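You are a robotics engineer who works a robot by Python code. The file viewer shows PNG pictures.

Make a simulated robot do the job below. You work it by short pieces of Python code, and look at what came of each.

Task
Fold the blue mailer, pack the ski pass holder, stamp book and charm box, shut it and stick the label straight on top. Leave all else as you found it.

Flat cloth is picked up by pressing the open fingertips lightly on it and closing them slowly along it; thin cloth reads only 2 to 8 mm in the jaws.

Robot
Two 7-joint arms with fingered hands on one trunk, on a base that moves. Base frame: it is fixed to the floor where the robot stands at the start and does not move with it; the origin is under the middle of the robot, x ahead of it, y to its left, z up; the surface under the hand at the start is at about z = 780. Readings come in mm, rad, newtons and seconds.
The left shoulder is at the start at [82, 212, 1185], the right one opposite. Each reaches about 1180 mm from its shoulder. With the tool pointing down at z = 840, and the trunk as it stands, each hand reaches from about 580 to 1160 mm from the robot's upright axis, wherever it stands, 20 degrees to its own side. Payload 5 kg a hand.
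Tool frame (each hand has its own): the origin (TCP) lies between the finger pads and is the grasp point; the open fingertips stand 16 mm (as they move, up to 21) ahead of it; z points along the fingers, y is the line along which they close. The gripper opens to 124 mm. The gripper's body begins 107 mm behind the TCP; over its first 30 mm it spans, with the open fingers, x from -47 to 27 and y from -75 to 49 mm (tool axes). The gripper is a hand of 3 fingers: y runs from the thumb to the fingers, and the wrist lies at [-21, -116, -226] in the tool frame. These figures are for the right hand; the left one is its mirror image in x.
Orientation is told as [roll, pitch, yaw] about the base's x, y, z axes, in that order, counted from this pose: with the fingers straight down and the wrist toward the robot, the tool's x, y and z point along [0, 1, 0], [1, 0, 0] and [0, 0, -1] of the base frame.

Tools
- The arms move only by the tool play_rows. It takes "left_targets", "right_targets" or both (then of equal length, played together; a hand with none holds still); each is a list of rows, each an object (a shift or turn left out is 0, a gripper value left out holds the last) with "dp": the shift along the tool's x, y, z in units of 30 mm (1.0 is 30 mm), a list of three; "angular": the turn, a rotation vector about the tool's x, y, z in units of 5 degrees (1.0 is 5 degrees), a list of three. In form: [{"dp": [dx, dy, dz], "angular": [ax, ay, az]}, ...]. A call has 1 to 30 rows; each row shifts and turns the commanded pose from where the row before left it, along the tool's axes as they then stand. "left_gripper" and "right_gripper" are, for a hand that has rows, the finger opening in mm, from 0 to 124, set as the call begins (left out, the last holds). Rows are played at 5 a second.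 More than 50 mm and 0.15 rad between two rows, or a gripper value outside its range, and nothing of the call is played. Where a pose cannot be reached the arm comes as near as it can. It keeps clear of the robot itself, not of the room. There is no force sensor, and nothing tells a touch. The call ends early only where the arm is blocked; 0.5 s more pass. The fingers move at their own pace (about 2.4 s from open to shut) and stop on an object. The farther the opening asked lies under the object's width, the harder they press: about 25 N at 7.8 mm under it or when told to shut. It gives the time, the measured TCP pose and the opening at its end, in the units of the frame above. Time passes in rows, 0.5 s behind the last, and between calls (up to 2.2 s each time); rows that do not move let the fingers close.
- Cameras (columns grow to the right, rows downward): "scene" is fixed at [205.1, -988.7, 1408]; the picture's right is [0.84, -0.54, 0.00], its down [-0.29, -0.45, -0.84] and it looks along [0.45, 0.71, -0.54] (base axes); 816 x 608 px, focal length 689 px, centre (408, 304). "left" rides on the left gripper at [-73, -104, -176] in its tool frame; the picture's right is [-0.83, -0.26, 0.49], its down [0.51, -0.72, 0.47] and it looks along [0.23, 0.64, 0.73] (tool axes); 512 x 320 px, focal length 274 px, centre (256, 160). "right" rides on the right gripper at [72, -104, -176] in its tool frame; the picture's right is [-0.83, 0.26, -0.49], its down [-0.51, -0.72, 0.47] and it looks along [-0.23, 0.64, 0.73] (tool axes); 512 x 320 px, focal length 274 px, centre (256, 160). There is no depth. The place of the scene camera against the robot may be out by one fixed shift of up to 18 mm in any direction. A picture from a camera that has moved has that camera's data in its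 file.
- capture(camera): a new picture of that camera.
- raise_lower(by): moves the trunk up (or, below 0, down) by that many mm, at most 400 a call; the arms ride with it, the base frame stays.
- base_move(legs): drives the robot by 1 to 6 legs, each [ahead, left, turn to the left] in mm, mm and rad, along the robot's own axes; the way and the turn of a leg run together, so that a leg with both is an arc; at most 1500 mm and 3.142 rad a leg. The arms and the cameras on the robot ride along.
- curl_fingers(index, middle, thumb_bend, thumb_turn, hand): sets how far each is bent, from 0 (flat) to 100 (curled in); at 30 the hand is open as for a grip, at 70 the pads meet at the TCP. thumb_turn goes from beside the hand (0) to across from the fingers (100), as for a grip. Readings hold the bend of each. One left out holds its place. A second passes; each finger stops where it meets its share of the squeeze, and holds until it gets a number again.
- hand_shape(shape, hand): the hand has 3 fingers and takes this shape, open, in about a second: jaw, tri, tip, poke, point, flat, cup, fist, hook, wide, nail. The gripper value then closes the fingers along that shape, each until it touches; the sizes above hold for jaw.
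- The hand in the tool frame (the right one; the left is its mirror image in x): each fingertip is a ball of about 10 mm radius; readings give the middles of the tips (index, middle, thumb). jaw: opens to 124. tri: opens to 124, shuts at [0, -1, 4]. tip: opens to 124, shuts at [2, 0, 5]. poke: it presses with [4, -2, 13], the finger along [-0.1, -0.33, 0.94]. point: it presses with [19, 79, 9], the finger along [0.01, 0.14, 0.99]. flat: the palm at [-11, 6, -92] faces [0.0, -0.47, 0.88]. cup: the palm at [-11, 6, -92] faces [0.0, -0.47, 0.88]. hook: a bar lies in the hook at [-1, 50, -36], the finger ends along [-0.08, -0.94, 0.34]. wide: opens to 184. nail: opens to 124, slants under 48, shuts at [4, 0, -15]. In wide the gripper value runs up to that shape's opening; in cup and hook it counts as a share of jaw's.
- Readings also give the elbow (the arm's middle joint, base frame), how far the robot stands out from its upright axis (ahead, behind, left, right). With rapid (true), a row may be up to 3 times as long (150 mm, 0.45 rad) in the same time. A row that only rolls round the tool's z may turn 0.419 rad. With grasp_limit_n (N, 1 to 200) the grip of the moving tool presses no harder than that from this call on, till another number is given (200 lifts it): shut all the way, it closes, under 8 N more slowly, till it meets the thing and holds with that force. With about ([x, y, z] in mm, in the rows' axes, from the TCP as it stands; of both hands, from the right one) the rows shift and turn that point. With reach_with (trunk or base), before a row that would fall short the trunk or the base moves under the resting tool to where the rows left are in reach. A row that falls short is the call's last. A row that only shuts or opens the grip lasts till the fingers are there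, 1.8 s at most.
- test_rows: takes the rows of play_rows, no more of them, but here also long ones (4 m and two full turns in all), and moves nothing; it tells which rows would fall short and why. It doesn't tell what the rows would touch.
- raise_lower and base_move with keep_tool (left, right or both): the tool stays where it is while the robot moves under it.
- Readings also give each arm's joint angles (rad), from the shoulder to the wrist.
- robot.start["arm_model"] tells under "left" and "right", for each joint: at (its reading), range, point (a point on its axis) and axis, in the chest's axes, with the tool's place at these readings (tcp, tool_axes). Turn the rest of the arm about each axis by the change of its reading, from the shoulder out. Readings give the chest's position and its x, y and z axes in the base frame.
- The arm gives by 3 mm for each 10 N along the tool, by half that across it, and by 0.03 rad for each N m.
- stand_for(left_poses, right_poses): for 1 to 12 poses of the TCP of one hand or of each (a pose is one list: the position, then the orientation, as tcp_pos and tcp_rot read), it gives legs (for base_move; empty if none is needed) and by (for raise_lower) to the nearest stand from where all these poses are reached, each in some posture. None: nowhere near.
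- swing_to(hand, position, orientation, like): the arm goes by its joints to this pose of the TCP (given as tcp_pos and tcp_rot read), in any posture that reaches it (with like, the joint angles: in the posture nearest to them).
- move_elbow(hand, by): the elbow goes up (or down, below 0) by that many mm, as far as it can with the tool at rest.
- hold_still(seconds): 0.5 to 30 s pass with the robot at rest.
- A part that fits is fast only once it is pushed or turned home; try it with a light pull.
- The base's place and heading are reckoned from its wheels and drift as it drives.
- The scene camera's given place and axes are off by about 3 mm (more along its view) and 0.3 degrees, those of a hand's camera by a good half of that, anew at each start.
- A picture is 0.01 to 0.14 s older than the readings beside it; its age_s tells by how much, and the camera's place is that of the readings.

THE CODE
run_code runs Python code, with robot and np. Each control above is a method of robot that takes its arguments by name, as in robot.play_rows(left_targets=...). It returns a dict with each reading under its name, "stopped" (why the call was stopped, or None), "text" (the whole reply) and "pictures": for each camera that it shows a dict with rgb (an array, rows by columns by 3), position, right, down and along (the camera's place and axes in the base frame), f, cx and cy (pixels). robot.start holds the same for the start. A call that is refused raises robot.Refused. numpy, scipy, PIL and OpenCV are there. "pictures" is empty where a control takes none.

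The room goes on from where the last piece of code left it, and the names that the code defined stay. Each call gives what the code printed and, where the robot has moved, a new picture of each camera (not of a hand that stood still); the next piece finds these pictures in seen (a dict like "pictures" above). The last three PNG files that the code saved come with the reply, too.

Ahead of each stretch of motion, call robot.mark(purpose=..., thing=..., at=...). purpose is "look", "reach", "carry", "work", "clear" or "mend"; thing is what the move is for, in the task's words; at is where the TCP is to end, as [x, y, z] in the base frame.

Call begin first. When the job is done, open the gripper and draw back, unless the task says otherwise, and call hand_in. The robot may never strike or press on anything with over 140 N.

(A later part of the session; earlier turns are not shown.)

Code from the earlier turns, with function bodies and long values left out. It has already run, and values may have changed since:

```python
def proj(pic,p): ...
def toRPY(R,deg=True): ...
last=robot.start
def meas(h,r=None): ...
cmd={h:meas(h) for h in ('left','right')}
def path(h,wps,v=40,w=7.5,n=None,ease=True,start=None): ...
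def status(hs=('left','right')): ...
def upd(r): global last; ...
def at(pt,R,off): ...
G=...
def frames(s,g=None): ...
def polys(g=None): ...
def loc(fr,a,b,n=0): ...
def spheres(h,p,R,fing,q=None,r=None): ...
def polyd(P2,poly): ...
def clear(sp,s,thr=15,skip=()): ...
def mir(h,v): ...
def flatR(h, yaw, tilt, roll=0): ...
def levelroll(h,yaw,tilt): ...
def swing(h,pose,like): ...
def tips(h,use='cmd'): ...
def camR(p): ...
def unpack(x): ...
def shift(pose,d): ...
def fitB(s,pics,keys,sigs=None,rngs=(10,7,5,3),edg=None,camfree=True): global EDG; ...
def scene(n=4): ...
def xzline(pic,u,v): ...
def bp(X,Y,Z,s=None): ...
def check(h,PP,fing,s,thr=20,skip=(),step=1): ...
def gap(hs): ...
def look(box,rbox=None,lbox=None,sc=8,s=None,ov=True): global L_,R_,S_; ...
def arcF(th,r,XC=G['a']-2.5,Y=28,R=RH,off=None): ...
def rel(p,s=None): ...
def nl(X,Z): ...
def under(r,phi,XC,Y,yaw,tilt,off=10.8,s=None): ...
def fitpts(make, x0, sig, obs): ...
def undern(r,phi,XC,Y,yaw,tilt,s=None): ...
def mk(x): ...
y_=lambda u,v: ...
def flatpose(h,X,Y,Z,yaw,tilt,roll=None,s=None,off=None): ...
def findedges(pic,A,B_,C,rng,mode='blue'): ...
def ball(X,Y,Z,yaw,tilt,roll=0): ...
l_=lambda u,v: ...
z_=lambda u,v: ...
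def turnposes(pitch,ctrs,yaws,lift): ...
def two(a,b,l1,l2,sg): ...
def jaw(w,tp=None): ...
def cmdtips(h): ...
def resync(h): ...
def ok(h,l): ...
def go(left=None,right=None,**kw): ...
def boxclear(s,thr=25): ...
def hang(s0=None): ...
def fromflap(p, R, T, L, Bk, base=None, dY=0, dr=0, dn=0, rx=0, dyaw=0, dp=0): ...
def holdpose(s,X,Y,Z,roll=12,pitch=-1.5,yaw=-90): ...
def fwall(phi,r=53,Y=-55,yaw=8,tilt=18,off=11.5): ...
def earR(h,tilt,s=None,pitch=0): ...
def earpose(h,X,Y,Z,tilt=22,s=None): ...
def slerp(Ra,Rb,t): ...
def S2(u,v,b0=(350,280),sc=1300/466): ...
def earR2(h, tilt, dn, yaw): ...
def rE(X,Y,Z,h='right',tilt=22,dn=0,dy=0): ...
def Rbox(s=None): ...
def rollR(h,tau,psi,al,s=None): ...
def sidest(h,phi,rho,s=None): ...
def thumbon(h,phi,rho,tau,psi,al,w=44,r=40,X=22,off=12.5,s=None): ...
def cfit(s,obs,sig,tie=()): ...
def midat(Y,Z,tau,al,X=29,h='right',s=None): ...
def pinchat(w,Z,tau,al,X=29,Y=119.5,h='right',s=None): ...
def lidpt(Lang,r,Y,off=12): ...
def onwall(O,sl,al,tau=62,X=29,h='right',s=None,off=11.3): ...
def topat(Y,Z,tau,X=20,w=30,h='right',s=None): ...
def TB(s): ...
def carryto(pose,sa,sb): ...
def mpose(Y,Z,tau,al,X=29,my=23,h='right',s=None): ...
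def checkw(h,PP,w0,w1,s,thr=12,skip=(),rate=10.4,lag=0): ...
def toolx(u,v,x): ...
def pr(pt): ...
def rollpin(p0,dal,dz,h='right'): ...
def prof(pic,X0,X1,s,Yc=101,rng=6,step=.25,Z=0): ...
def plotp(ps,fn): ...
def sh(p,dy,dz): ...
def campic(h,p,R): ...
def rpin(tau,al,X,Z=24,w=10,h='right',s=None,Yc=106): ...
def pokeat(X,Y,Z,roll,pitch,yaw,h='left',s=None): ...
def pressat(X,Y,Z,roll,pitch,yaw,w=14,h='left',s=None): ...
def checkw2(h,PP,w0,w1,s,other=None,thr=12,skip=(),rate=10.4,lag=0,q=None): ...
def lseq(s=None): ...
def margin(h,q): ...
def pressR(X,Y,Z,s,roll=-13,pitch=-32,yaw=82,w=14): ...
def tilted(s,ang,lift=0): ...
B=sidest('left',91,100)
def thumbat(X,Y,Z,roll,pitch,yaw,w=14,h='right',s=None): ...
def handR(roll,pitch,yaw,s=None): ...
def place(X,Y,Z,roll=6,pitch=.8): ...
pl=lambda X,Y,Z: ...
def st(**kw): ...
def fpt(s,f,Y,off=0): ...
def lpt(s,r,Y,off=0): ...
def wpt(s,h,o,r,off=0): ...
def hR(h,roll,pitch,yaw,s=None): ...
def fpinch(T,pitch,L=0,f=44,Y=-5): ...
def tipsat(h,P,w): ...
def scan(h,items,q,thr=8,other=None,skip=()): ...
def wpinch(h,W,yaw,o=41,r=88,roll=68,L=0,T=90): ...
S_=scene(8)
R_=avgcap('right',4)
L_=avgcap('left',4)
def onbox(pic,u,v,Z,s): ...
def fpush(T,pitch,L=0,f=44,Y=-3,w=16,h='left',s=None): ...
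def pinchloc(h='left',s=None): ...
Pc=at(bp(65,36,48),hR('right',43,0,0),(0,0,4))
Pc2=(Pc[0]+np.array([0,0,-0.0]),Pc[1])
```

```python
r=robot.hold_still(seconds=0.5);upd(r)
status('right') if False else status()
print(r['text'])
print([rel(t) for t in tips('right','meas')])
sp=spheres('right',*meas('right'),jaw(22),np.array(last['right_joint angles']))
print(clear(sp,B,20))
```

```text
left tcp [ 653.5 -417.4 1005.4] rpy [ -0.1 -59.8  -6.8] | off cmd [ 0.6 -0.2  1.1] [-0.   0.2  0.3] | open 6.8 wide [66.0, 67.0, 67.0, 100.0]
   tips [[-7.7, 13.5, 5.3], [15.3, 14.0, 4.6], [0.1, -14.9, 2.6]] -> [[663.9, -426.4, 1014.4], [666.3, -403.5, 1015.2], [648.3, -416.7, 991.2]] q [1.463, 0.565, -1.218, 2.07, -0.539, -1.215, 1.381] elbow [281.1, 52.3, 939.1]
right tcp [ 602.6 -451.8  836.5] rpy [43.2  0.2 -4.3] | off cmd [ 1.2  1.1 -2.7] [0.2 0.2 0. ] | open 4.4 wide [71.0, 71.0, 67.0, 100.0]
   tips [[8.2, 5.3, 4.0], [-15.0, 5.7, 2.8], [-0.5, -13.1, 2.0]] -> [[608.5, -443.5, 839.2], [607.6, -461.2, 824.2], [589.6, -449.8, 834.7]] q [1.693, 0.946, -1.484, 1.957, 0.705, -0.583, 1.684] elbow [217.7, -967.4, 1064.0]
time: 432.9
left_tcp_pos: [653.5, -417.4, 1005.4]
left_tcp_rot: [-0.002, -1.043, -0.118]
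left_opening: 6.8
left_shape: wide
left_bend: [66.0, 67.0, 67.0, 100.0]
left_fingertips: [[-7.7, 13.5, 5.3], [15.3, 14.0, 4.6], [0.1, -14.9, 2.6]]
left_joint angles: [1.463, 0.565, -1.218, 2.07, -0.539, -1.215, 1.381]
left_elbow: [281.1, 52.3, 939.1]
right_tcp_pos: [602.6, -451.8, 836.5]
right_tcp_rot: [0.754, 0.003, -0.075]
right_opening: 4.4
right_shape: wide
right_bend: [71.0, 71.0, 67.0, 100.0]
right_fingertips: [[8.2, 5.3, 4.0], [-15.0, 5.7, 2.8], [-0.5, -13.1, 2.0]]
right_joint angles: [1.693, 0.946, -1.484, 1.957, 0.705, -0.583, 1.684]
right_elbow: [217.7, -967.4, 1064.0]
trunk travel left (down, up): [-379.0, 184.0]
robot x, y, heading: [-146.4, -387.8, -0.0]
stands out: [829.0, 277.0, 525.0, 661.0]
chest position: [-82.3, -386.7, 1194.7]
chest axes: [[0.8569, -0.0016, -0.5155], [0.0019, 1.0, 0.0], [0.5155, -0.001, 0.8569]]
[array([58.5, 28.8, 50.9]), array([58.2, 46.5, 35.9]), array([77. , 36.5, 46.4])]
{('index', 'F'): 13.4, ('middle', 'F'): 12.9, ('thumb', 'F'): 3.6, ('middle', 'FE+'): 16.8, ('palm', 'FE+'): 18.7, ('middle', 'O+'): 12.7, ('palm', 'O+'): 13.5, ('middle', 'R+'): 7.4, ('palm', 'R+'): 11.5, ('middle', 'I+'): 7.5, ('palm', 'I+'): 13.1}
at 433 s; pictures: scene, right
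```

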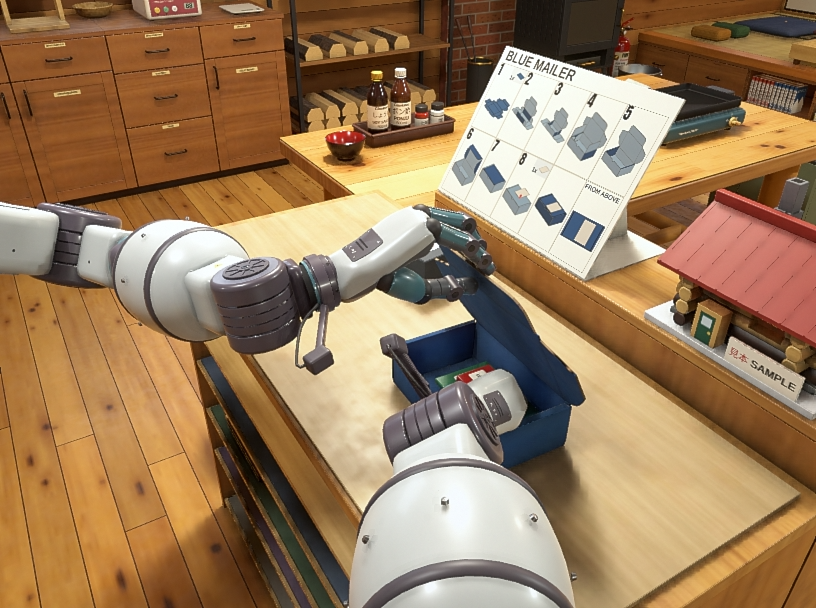

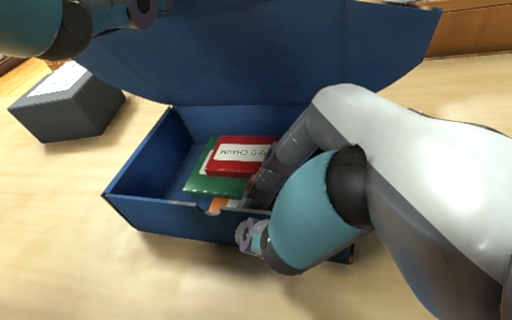

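```python
print(pinchloc('left'), [rel(t) for t in tips('left','meas')])
spR=spheres('right',*meas('right'),jaw(2),np.array(last['right_joint angles']))
qL=np.array(last['left_joint angles'])
items=[]
for L_a,T_a,pt in [(30,8,-60),(24,22,-63),(16,40,-67),(8,58,-71),(2,75,-74),(2,90,-75)]:
    items.append((fpinch(T_a,pt,L=L_a,f=44,Y=-2),2,st(T=T_a,L=L_a)))
for T_a,f_ in [(90,44),(105,43),(120,41),(130,39)]:
    items.append((fpush(T_a,-72,L=2,f=f_,Y=-2),16,st(T=T_a,L=2)))
_=scan('left',items,qL,thr=8,other=spR)
print(rel(cmd['left'][0]))
```

```text
(41.88378526906778, 5.271659812936305, -2.4475915939303423) [array([  4.7,   7.6, 226.1]), array([  4. , -15.4, 226.9]), array([ 20.9,  -0.9, 202.9])]
[ 17.  -2. 219.] [  0. -60.  -4.] 0.0 [ 1.3  0.5 -1.1  2.1 -0.6 -1.2  1.2] {('index', 'T'): -4.7, ('middle', 'T'): -4.6, ('thumb', 'T'): 0.1} (18.9, 'cam', 'cam')
[ 10.  -2. 220.] [  0. -63.  -4.] 0.0 [ 1.2  0.4 -0.9  2.  -0.7 -1.1  1.2] {('index', 'T'): -3.6, ('middle', 'T'): -3.5, ('thumb', 'T'): 0.4} (16.4, 'cam', 'cam')
[ -2.  -2. 219.] [  0. -67.  -4.] 0.0 [ 1.2  0.4 -0.9  2.  -0.8 -1.   1.2] {('index', 'T'): -2.4, ('middle', 'T'): -2.5, ('thumb', 'T'): 0.7} (16.8, 'cam', 'cam')
[-16.  -2. 215.] [ -0. -71.  -4.] 0.0 [ 1.1  0.4 -0.9  1.9 -0.9 -0.9  1.3] {('index', 'T'): -1.3, ('middle', 'T'): -1.4, ('thumb', 'T'): 0.8} (24.9, 'cam', 'cam')
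[-26.  -2. 208.] [ -0. -74.  -4.] 0.0 [ 1.1  0.3 -0.8  1.9 -1.1 -0.8  1.4] {('index', 'T'): 0.3, ('middle', 'T'): 0.3, ('thumb', 'T'): -0.5} (31.2, 'cam', 'wrist')
[-24.  -2. 196.] [  0. -75.  -4.] 0.0 [ 1.1  0.3 -0.8  1.9 -1.1 -0.8  1.4] {('index', 'T'): 0.2, ('middle', 'T'): 0.0, ('thumb', 'T'): -3.2} (33.4, 'cam', 'wrist')
[-18.  -2. 190.] [  0. -72.  -4.] 0.0 [ 1.1  0.3 -0.8  1.9 -1.  -0.8  1.3] {('index', 'T'): 0.2, ('middle', 'T'): 0.0} (36.8, 'cam', 'wrist')
[-18.  -2. 179.] [  0. -72.  -4.] 0.0 [ 1.   0.3 -0.8  1.9 -1.1 -0.8  1.4] {('index', 'T'): 0.2, ('middle', 'T'): -0.1} (39.4, 'cam', 'wrist')
[-21.  -2. 168.] [  0. -72.  -4.] 0.0 [ 1.   0.3 -0.8  1.9 -1.1 -0.8  1.4] {('index', 'T'): 0.2, ('middle', 'T'): -0.1, ('thumb', 'T'): 7.5} (40.9, 'cam', 'wrist')
[-25.  -2. 162.] [  0. -72.  -4.] 0.0 [ 1.   0.3 -0.8  1.8 -1.1 -0.8  1.4] {('index', 'T'): 0.3, ('middle', 'T'): -0.2, ('thumb', 'T'): 5.9} (41.1, 'cam', 'wrist')
[ 16.3  -0.8 216. ]
at 433 s; pictures: none, as the robot has not moved
```

```python
def fp2(T,pitch,L=0,f=44,Y=-2,yaw=-2): return at(fpt(st(T=T,L=L),f,Y),handR(0,pitch,yaw),(0,0,4))
P0=fp2(7,-60,L=30,f=43)
print(P0[0],cmd['left'][0])
robot.mark(purpose='reach',thing='blue mailer tuck flap',at=[float(x) for x in P0[0]])
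r=go(left=path('left',[P0],n=4),lg=0,grasp_limit_n=25)
status()
print(pinchloc('left'))
wps=[fp2(22,-63,L=24,f=43),fp2(40,-67,L=16,f=43)]
robot.mark(purpose='work',thing='fold the tuck flap of the blue mailer',at=[float(x) for x in fp2(85,-75,L=2)[0]])
r=go(left=path('left',wps,v=6,w=3))
status()
look((380,180,700,500),(0,0,512,320),(0,0,512,320),s=st(T=40,L=16))
```

```text
[ 653.5 -415.9 1006.4] [ 652.9 -417.2 1004.3]
left tcp [ 655.9 -416.2 1005.6] rpy [ -0.3 -59.5  -6.3] | off cmd [ 2.4 -0.3 -0.8] [-0.1  0.5 -0.2] | open 2.4 wide [70.0, 70.0, 70.0, 100.0]
   tips [[-8.0, 10.2, 5.5], [15.0, 8.6, 3.7], [0.8, -8.9, 2.9]] -> [[664.8, -425.3, 1011.6], [665.1, -402.1, 1011.1], [654.0, -415.2, 996.5]] q [1.464, 0.564, -1.215, 2.068, -0.534, -1.223, 1.375] elbow [283.3, 50.4, 938.0]
left tcp [ 655.9 -416.2 1005.6] rpy [ -0.3 -59.5  -6.3] | off cmd [ 2.4 -0.3 -0.8] [-0.1  0.5 -0.2] | open 2.4 wide [70.0, 70.0, 70.0, 100.0]
   tips [[-8.0, 10.2, 5.5], [15.0, 8.6, 3.7], [0.8, -8.9, 2.9]] -> [[664.8, -425.3, 1011.6], [665.1, -402.1, 1011.1], [654.0, -415.2, 996.5]] q [1.464, 0.564, -1.215, 2.068, -0.534, -1.223, 1.375] elbow [283.3, 50.4, 938.0]
right tcp [ 602.7 -451.8  837. ] rpy [43.2  0.1 -4.3] | off cmd [ 1.3  1.1 -2.2] [0.2 0.  0. ] | open 0.3 wide [71.0, 71.0, 67.0, 100.0]
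   tips [[10.5, 3.1, 3.9], [-15.6, 4.1, 3.4], [1.7, -14.1, 2.7]] -> [[606.6, -441.7, 841.3], [606.1, -461.1, 823.8], [588.9, -447.7, 836.2]] q [1.693, 0.946, -1.484, 1.957, 0.705, -0.583, 1.684] elbow [217.7, -967.4, 1064.0]
(41.281577097182684, 1.4554672111118758, -4.025281269361276)
left tcp [ 671.7 -416.7 1008.5] rpy [ -0.6 -66.6  -5.8] | off cmd [-0.8  0.6  1.4] [-0.2  0.4 -0. ] | open 2.2 wide [70.0, 70.0, 70.0, 100.0]
   tips [[-8.0, 10.2, 5.5], [14.7, 10.1, 3.6], [1.1, -9.8, 1.5]] -> [[679.9, -425.6, 1015.7], [680.6, -402.9, 1016.3], [669.3, -415.4, 998.9]] q [1.443, 0.553, -1.23, 2.0, -0.716, -1.162, 1.48] elbow [274.8, 48.1, 930.3]
left tcp [ 671.7 -416.7 1008.5] rpy [ -0.6 -66.6  -5.8] | off cmd [-0.8  0.6  1.4] [-0.2  0.4 -0. ] | open 2.2 wide [70.0, 70.0, 70.0, 100.0]
   tips [[-8.0, 10.2, 5.5], [14.7, 10.1, 3.6], [1.1, -9.8, 1.5]] -> [[679.9, -425.6, 1015.7], [680.6, -402.9, 1016.3], [669.3, -415.4, 998.9]] q [1.443, 0.553, -1.23, 2.0, -0.716, -1.162, 1.48] elbow [274.8, 48.1, 930.3]
right tcp [ 601.9 -452.3  837.2] rpy [43.2  0.1 -4.3] | off cmd [ 0.5  0.6 -2. ] [0.2 0.  0. ] | open 0.3 wide [71.0, 71.0, 67.0, 100.0]
   tips [[10.9, 4.3, 3.6], [-15.6, 4.1, 3.4], [1.7, -14.1, 2.7]] -> [[607.0, -442.2, 842.0], [605.3, -461.6, 824.0], [588.1, -448.2, 836.4]] q [1.693, 0.944, -1.484, 1.955, 0.705, -0.581, 1.684] elbow [215.8, -966.9, 1060.3]
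at 436 s; pictures: scene, right, left, a.png, b.png, c.png
```

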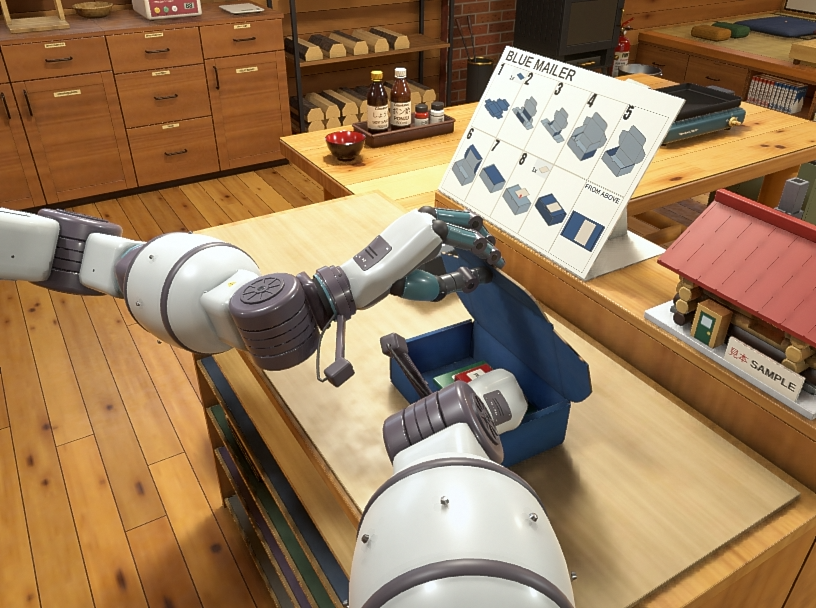

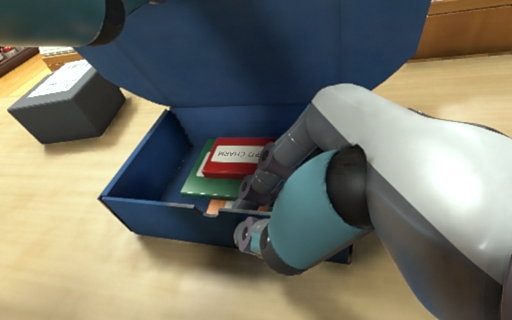

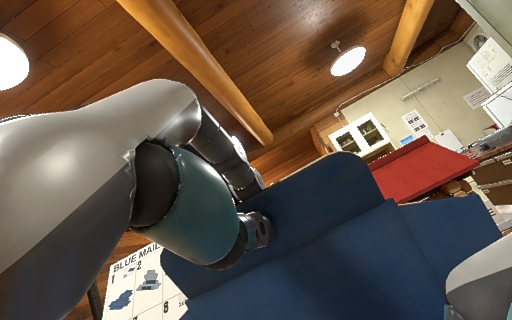

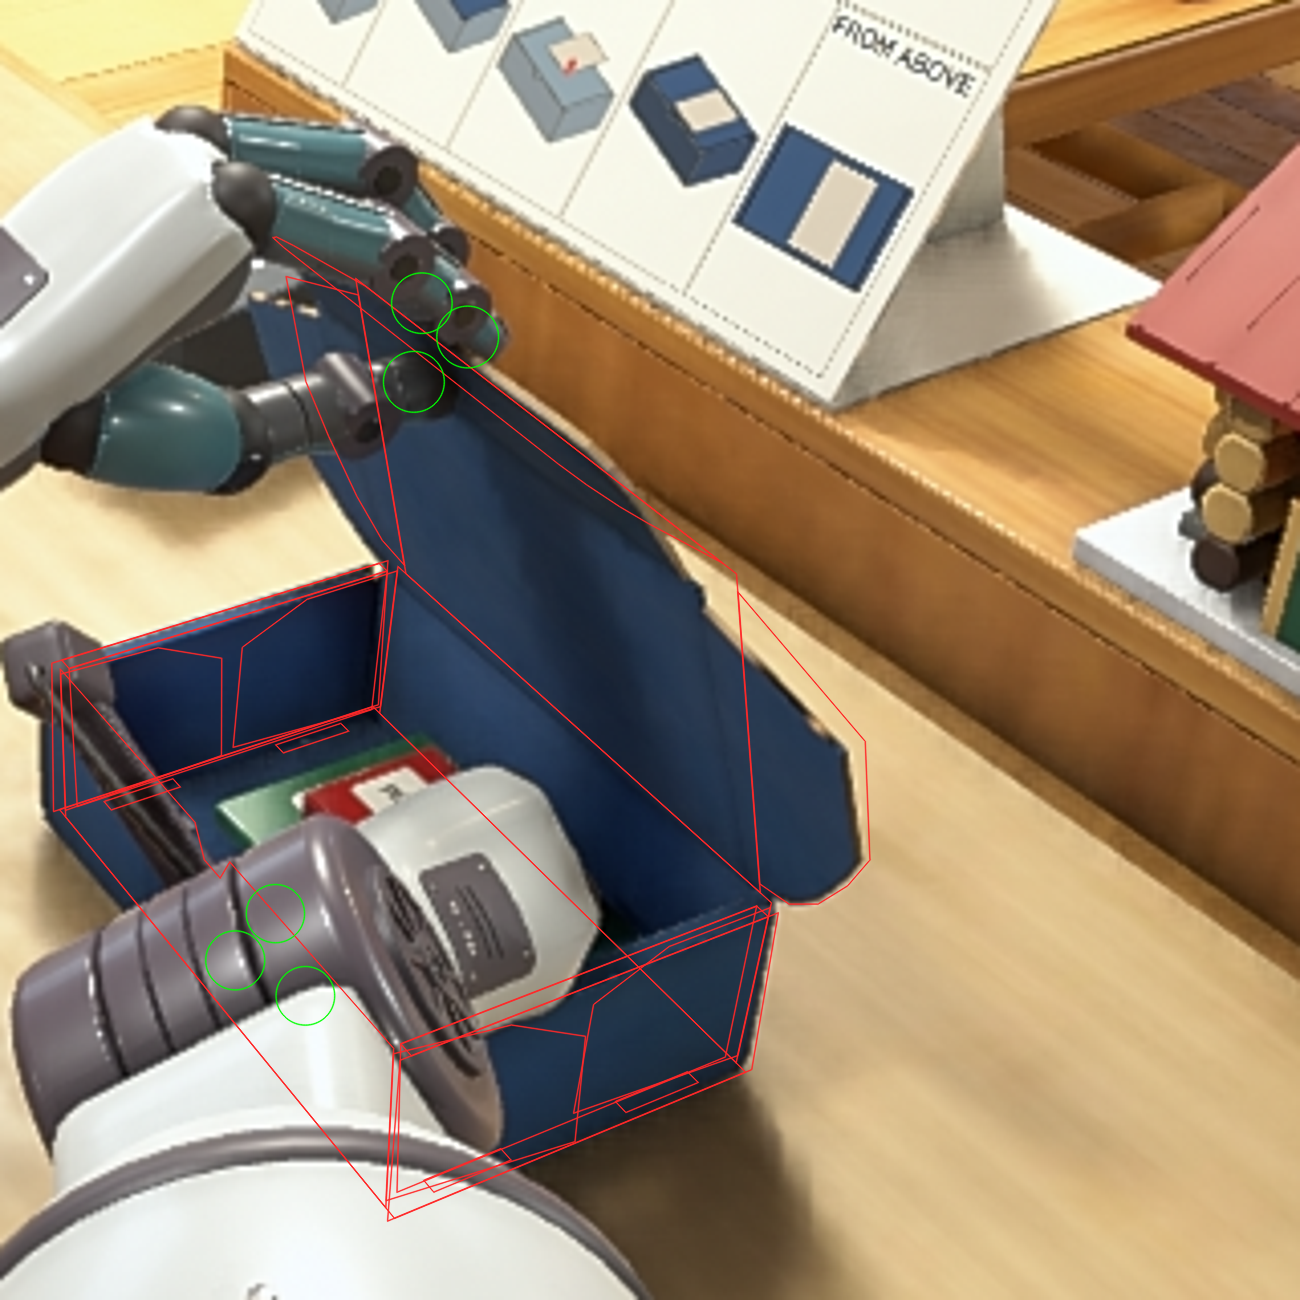

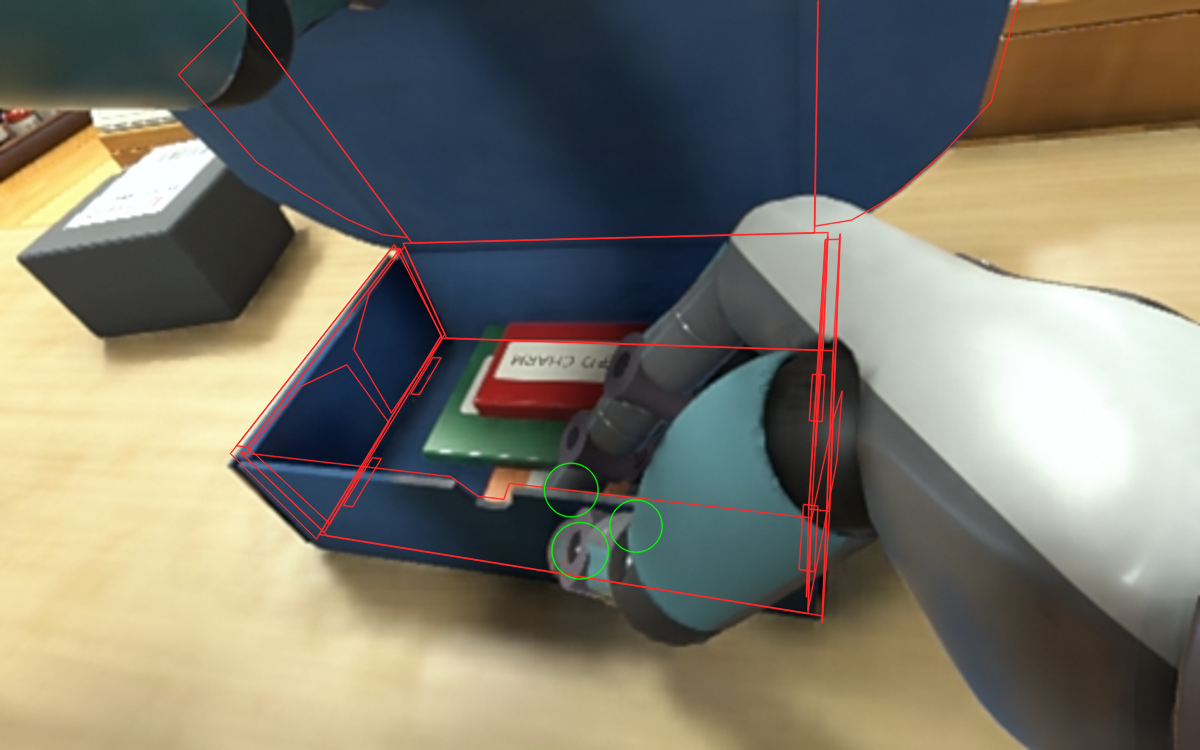

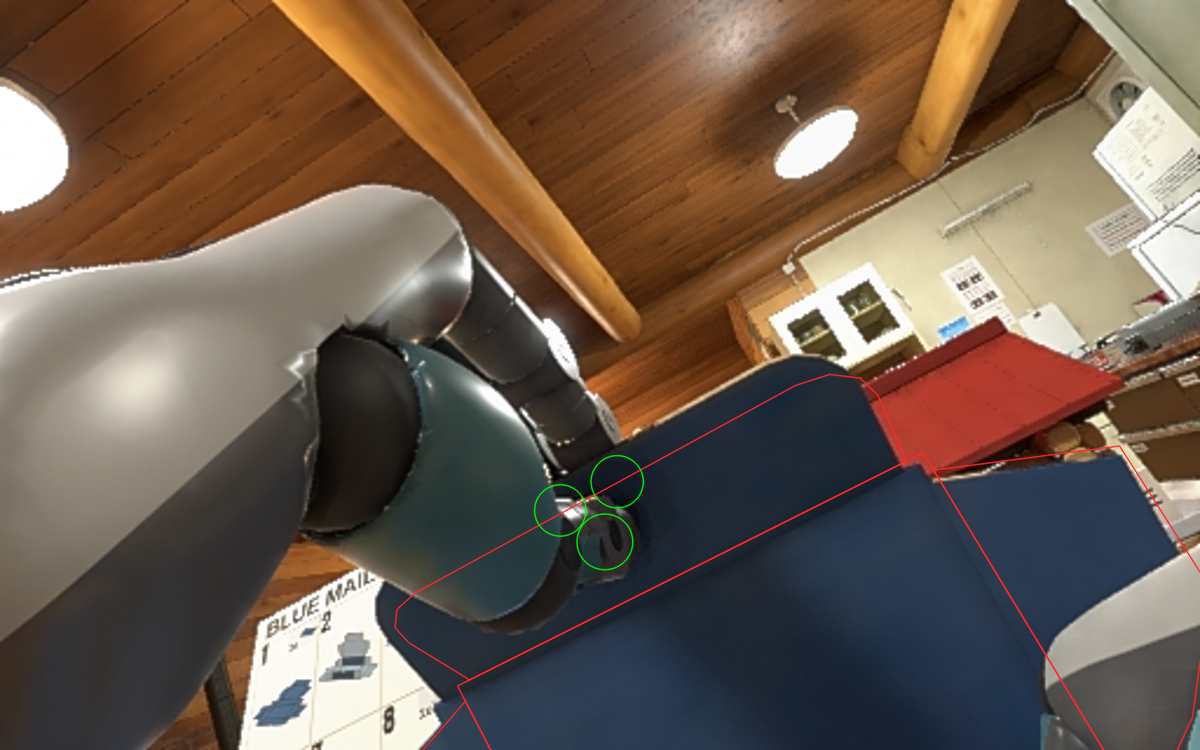

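```python
def mpick(pic,b0,sc,s,pairs,panels=None):
    F=frames(s);V=[(k,a,b) for k,pl in polys().items() if (panels is None or k in panels) for a,b in pl]
    U=np.array([(proj(pic,loc(F[k],a,b,0))-np.array(b0))*sc for k,a,b in V]);out=[]
    for pr in pairs:
        m,act=pr[0:2],pr[2:4];d=np.linalg.norm(U-np.array(m),axis=1)
        if len(pr)>4:d=d+1e4*np.array([v[0]!=pr[4] for v in V])
        i=d.argmin()
        if d[i]>9:print('far',pr,V[i],U[i].round(0))
        out.append((*V[i],*act))
    return (pic,np.array(b0),sc,out)
s0=st(T=40,L=16)
obs=[mpick(S_,(380,180),1300/320,s0,[(865,742,843,745,'W+'),(737,573,700,590,'L'),(286,277,250,298,'W-'),(752,1068,743,1072,'base'),(52,810,45,820,'base')]),
     mpick(L_,(0,0),1200/512,s0,[(1120,446,1120,456,'W+'),(937,469,935,477,'W+'),(922,453,917,463,'L'),(458,686,438,708,'L'),(830,374,802,354,'T'),(395,626,378,606,'T')]),
     mpick(R_,(0,0),1200/512,s0,[(232,452,229,463,'O-'),(317,538,313,549,'base'),(398,246,393,250,'O-'),(478,497,476,502,'F'),(505,501,504,505,'F')])]
s1=cfit(s0,obs,dict(x=5,y=5,z=2,yaw=3,B=2,L=15,T=30,rx=2,ry=2))
print(pinchloc('left',s1))
look((380,180,700,500),None,(0,0,512,320),s=s1)
```

```text
{'x': 666.7, 'y': -418.6, 'z': 787.8, 'yaw': -182.9, 'B': 88.0, 'L': 19.4, 'T': 13.8, 'rx': 0.5, 'ry': -0.8} err [0.3 2.  1.5 0.5 0.9 1.  1.6 2.5 0.9 1.  2.5 2.  2.  3.  0.3 0.4]
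(40.28384449014282, 21.070509494626567, -2.2474844981790936)
at 436 s; pictures: a.png, c.png
```

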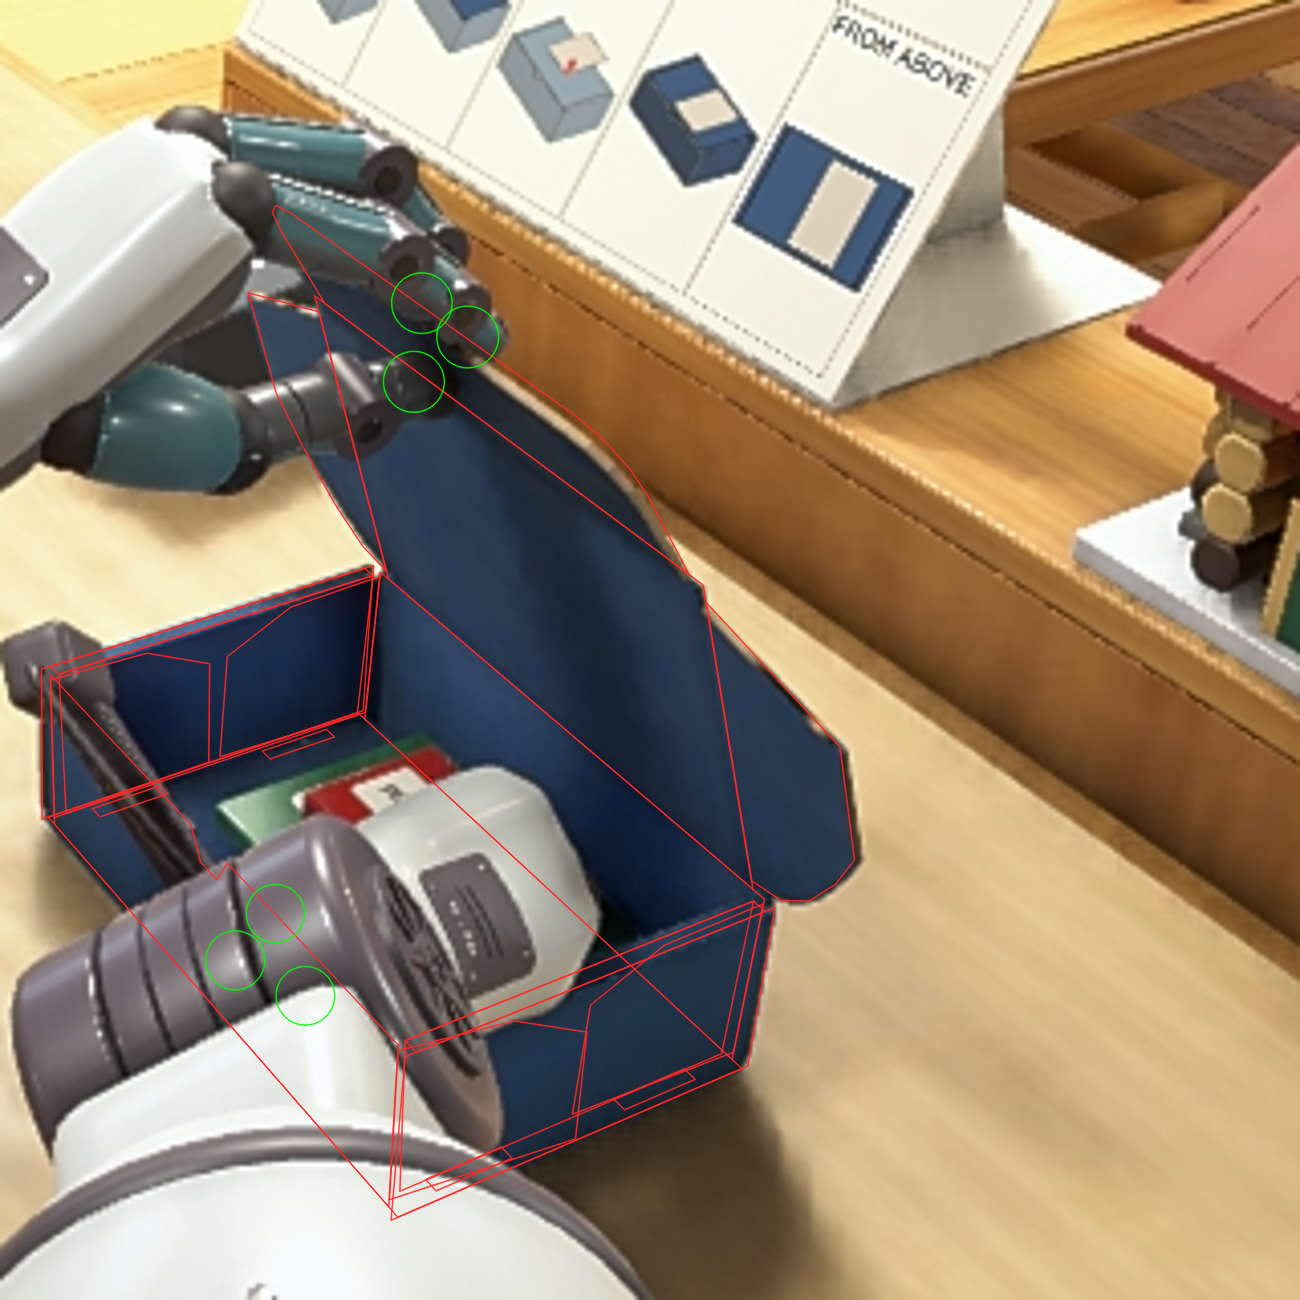

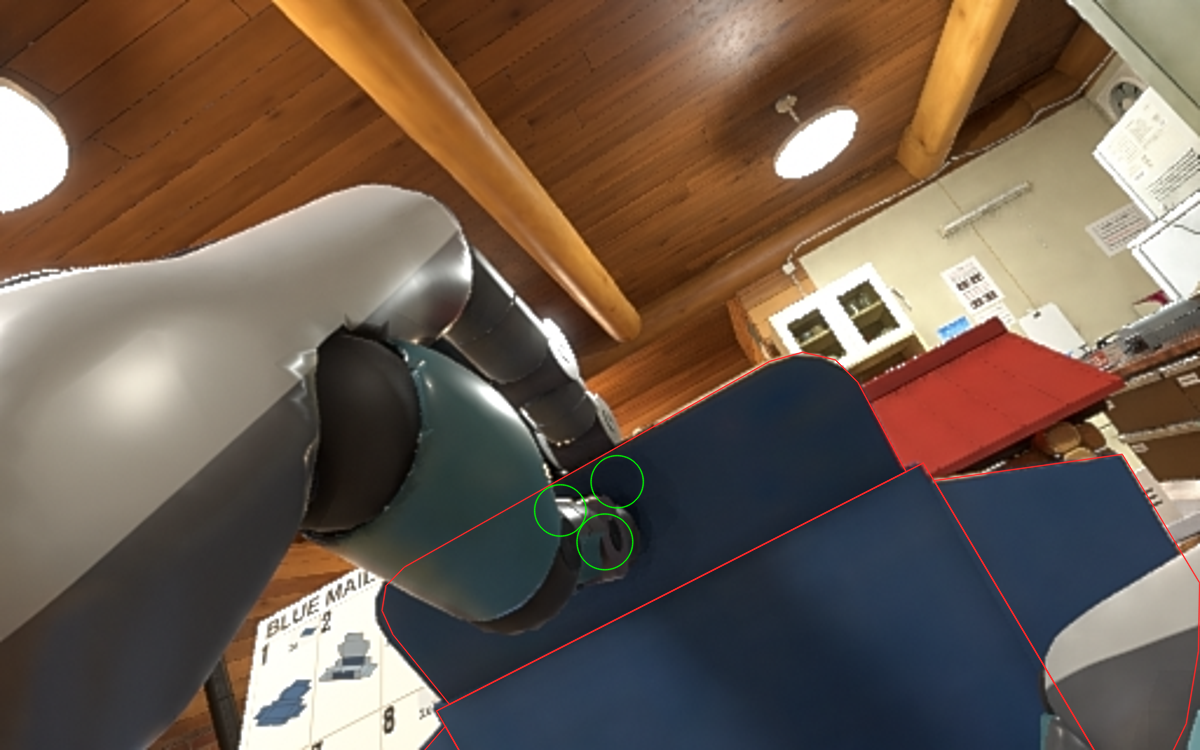

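```python
B.update(x=667.0,y=-418.8,z=787.8,yaw=-183.2,B=88.0,L=19.4,T=20)
wps=[fp2(45,-70,L=11,f=40,yaw=-2.5),fp2(65,-73,L=6,f=40,yaw=-2.5),fp2(85,-75,L=2,f=40,yaw=-2.5)]
print([w[0] for w in wps])
r=go(left=path('left',wps,v=6,w=3))
status()
look((380,180,700,500),(0,0,512,320),(0,0,512,320),s=st(T=85,L=2))
```

```text
[array([ 679. , -417.3, 1005.5]), array([ 685. , -417.6,  997.5]), array([ 691.3, -418. ,  986.9])]
left tcp [ 692.2 -418.2  991.7] rpy [ -0.4 -75.1  -5.5] | off cmd [ 0.9 -0.2  4.8] [-0.1 -0.1 -0.2] | open 1.5 wide [70.0, 70.0, 70.0, 100.0]
   tips [[-9.3, 9.0, 4.5], [15.2, 8.9, 3.9], [0.4, -8.3, 1.1]] -> [[697.9, -428.1, 999.3], [699.8, -403.7, 999.3], [691.2, -417.7, 983.4]] q [1.407, 0.524, -1.257, 1.878, -0.974, -1.121, 1.649] elbow [269.6, 33.6, 912.5]
left tcp [ 692.2 -418.2  991.7] rpy [ -0.4 -75.1  -5.5] | off cmd [ 0.9 -0.2  4.8] [-0.1 -0.1 -0.2] | open 1.5 wide [70.0, 70.0, 70.0, 100.0]
   tips [[-9.3, 9.0, 4.5], [15.2, 8.9, 3.9], [0.4, -8.3, 1.1]] -> [[697.9, -428.1, 999.3], [699.8, -403.7, 999.3], [691.2, -417.7, 983.4]] q [1.407, 0.524, -1.257, 1.878, -0.974, -1.121, 1.649] elbow [269.6, 33.6, 912.5]
right tcp [ 601.2 -451.7  839.1] rpy [43.2  0.1 -4.2] | off cmd [-0.2  1.2 -0.1] [0.2 0.  0.2] | open 1.2 wide [71.0, 71.0, 67.0, 100.0]
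   tips [[5.6, 4.1, 4.1], [-14.4, 5.3, 4.0], [1.1, -12.5, 2.2]] -> [[605.8, -445.1, 839.9], [605.9, -459.8, 826.3], [588.9, -448.5, 838.3]] q [1.695, 0.946, -1.484, 1.957, 0.705, -0.581, 1.682] elbow [217.4, -964.4, 1060.2]
at 437 s; pictures: scene, left, a.png, b.png, c.png
```

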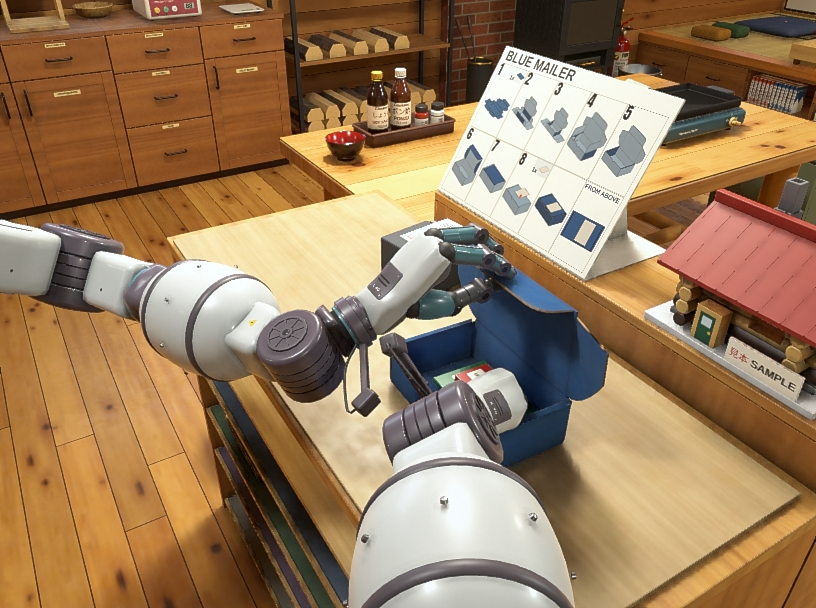

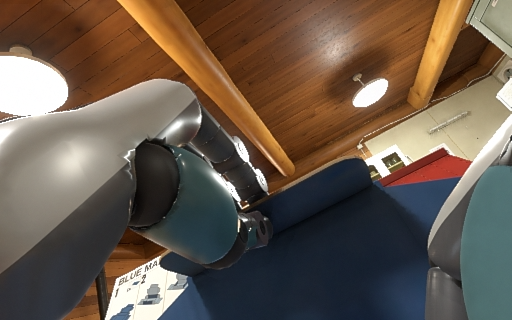

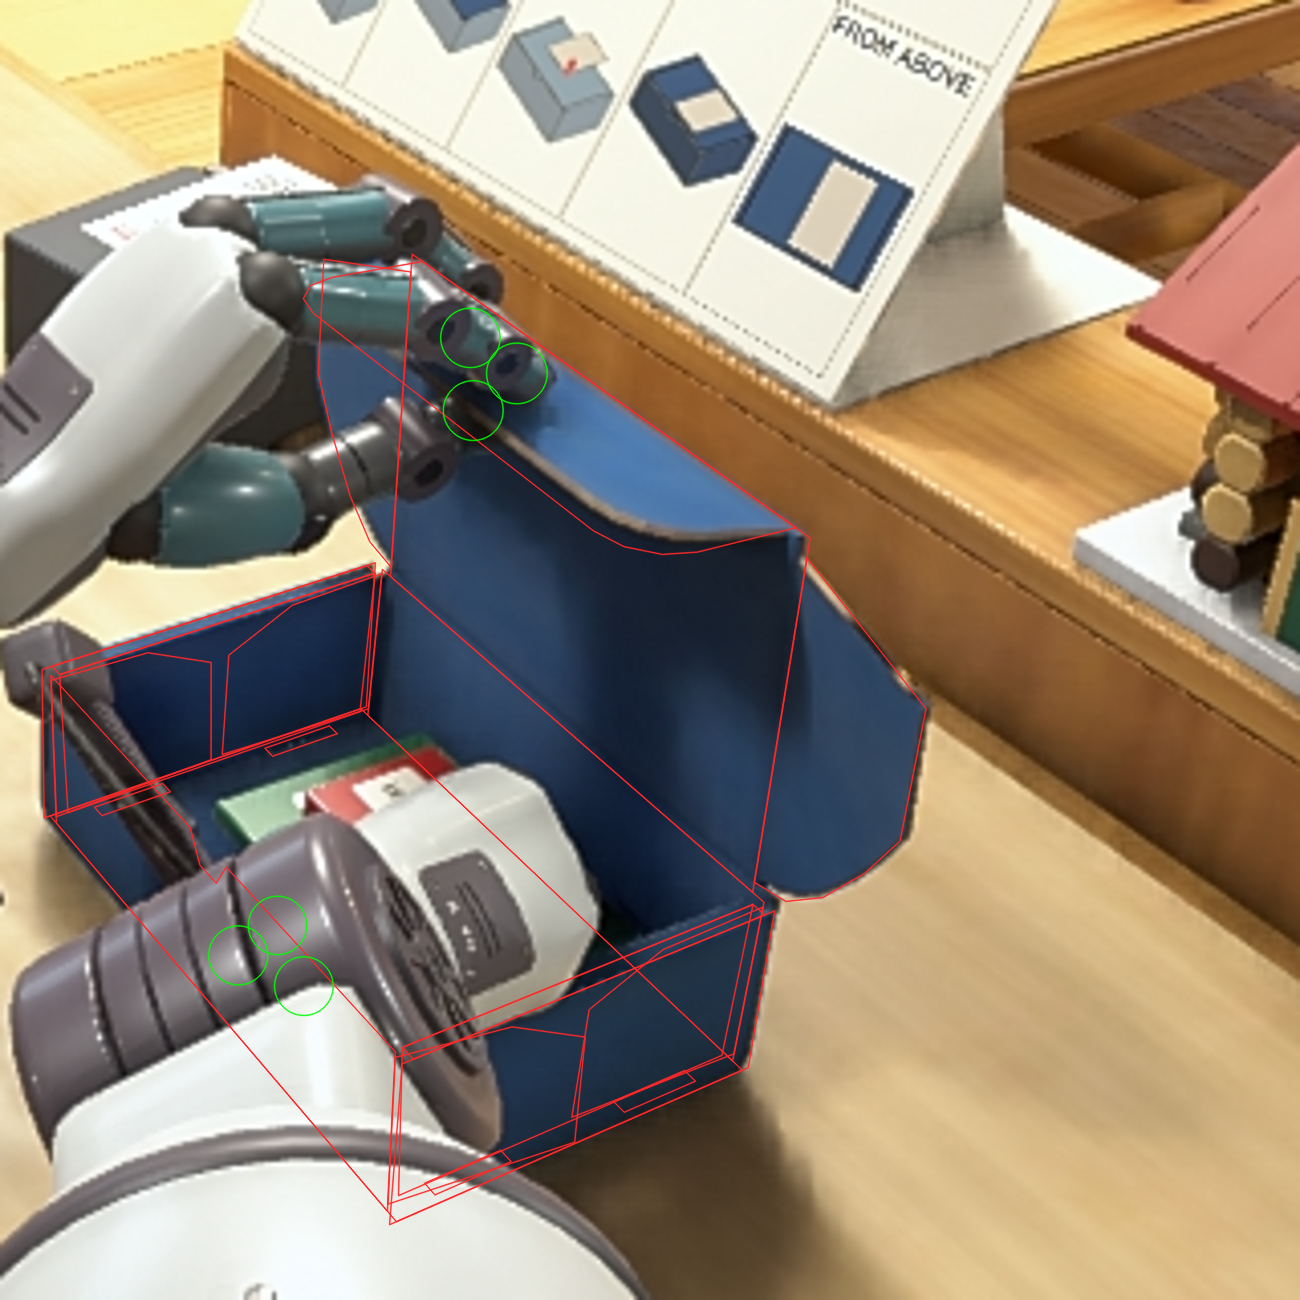

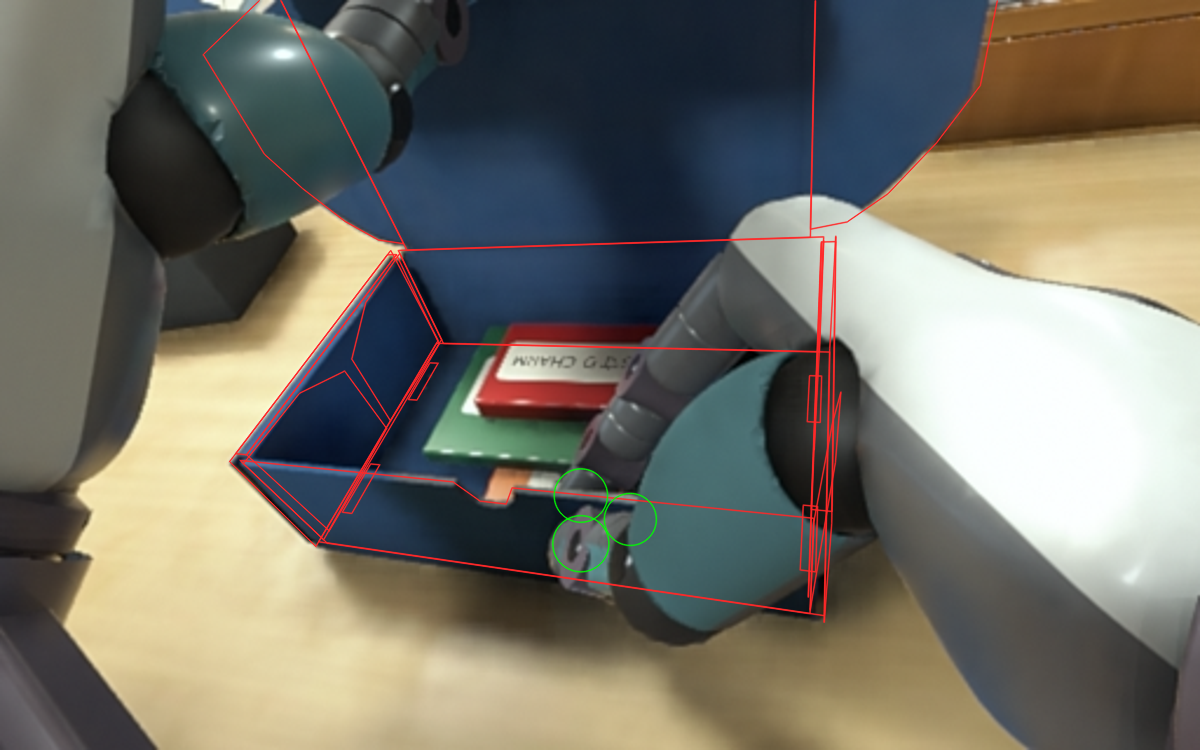

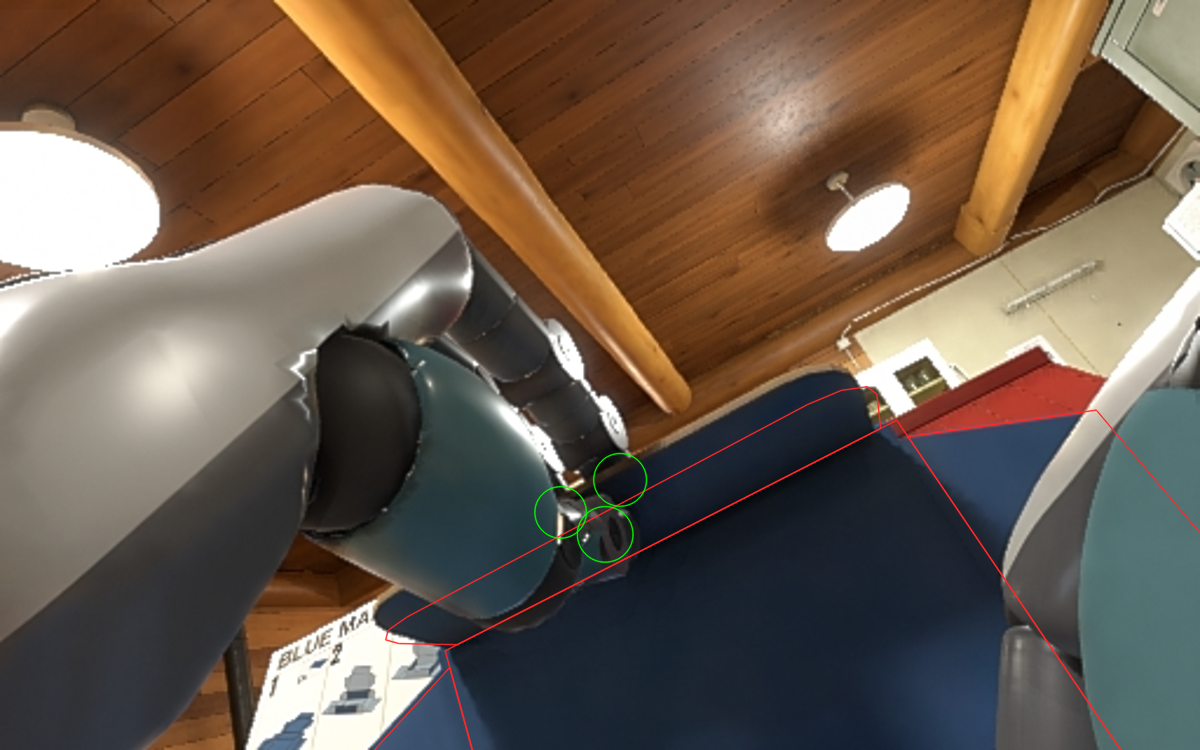

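```python
B.update(L=2,T=76)
print(pinchloc('left'))
def fpu(T,pitch,L=2,f=40,Y=-2,w=20,yaw=-2.5):
    s=dict(B,T=T,L=L);return at(fpt(s,f,Y,off=10.5),handR(0,pitch,yaw,s),(0,w/2+10,4.7))
r=go(left=path('left',[fp2(97,-76,L=2,f=39.5,yaw=-2.5)],n=2))
print(pinchloc('left'))
wps=[fpu(105,-75,f=38),fpu(120,-73,f=36),fpu(134,-72,f=34.5)]
robot.mark(purpose='work',thing='fold the tuck flap of the blue mailer',at=[float(x) for x in wps[-1][0]])
PP=path('left',[wps[0]],n=2,ease=False)+path('left',wps[1:],v=5,w=3,start=wps[0])
checkw2('left',PP,2,20,st(T=120),other=spR,thr=3,skip=('T',))
r=go(left=PP,lg=20)
status()
look((380,180,700,500),None,(0,0,512,320),s=st(T=128,L=2))
```

```text
(41.80765690726509, 76.65762629750577, -3.5542392018413977)
left tcp [ 692.2 -417.   983.5] rpy [ -0.6 -76.2  -5.4] | off cmd [0.5 1.  5. ] [-0.2 -0.2 -0.3] | open 1.3 wide [70.0, 70.0, 70.0, 100.0]
   tips [[-9.1, 8.4, 3.5], [15.2, 8.9, 3.9], [-0.4, -9.3, 2.7]] -> [[696.6, -426.6, 990.8], [699.7, -402.5, 991.2], [692.6, -417.5, 973.8]] q [1.393, 0.522, -1.26, 1.862, -1.019, -1.117, 1.681] elbow [268.9, 32.2, 908.3]
(40.38191089170811, 88.9560917355671, -4.376742105125706)
left tcp [ 691.8 -417.3  950.4] rpy [  0.2 -72.5  -5.6] | off cmd [0.1 0.4 2.2] [ 0.  -0.5  0.4] | open 24.0 wide [63.0, 61.0, 63.0, 100.0]
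   tips [[-7.8, 21.0, 4.8], [14.6, 22.9, 5.0], [0.2, -21.1, 2.7]] -> [[701.9, -426.1, 969.0], [704.8, -403.9, 970.7], [688.1, -416.7, 929.5]] q [1.368, 0.517, -1.267, 1.847, -0.979, -1.121, 1.662] elbow [265.9, 32.1, 899.5]
left tcp [ 691.8 -417.3  950.4] rpy [  0.2 -72.5  -5.6] | off cmd [0.1 0.4 2.2] [ 0.  -0.5  0.4] | open 24.0 wide [63.0, 61.0, 63.0, 100.0]
   tips [[-7.8, 21.0, 4.8], [14.6, 22.9, 5.0], [0.2, -21.1, 2.7]] -> [[701.9, -426.1, 969.0], [704.8, -403.9, 970.7], [688.1, -416.7, 929.5]] q [1.368, 0.517, -1.267, 1.847, -0.979, -1.121, 1.662] elbow [265.9, 32.1, 899.5]
right tcp [ 600.9 -451.4  838.6] rpy [43.2  0.1 -4.2] | off cmd [-0.5  1.5 -0.6] [0.2 0.  0.2] | open 1.1 wide [71.0, 71.0, 67.0, 100.0]
   tips [[5.6, 4.1, 4.1], [-15.0, 4.4, 3.5], [0.5, -12.8, 2.3]] -> [[605.5, -444.8, 839.4], [604.7, -460.2, 825.8], [588.3, -448.5, 837.3]] q [1.689, 0.944, -1.484, 1.955, 0.702, -0.579, 1.684] elbow [219.5, -965.4, 1059.3]
at 440 s; pictures: scene, left, a.png, c.png
```

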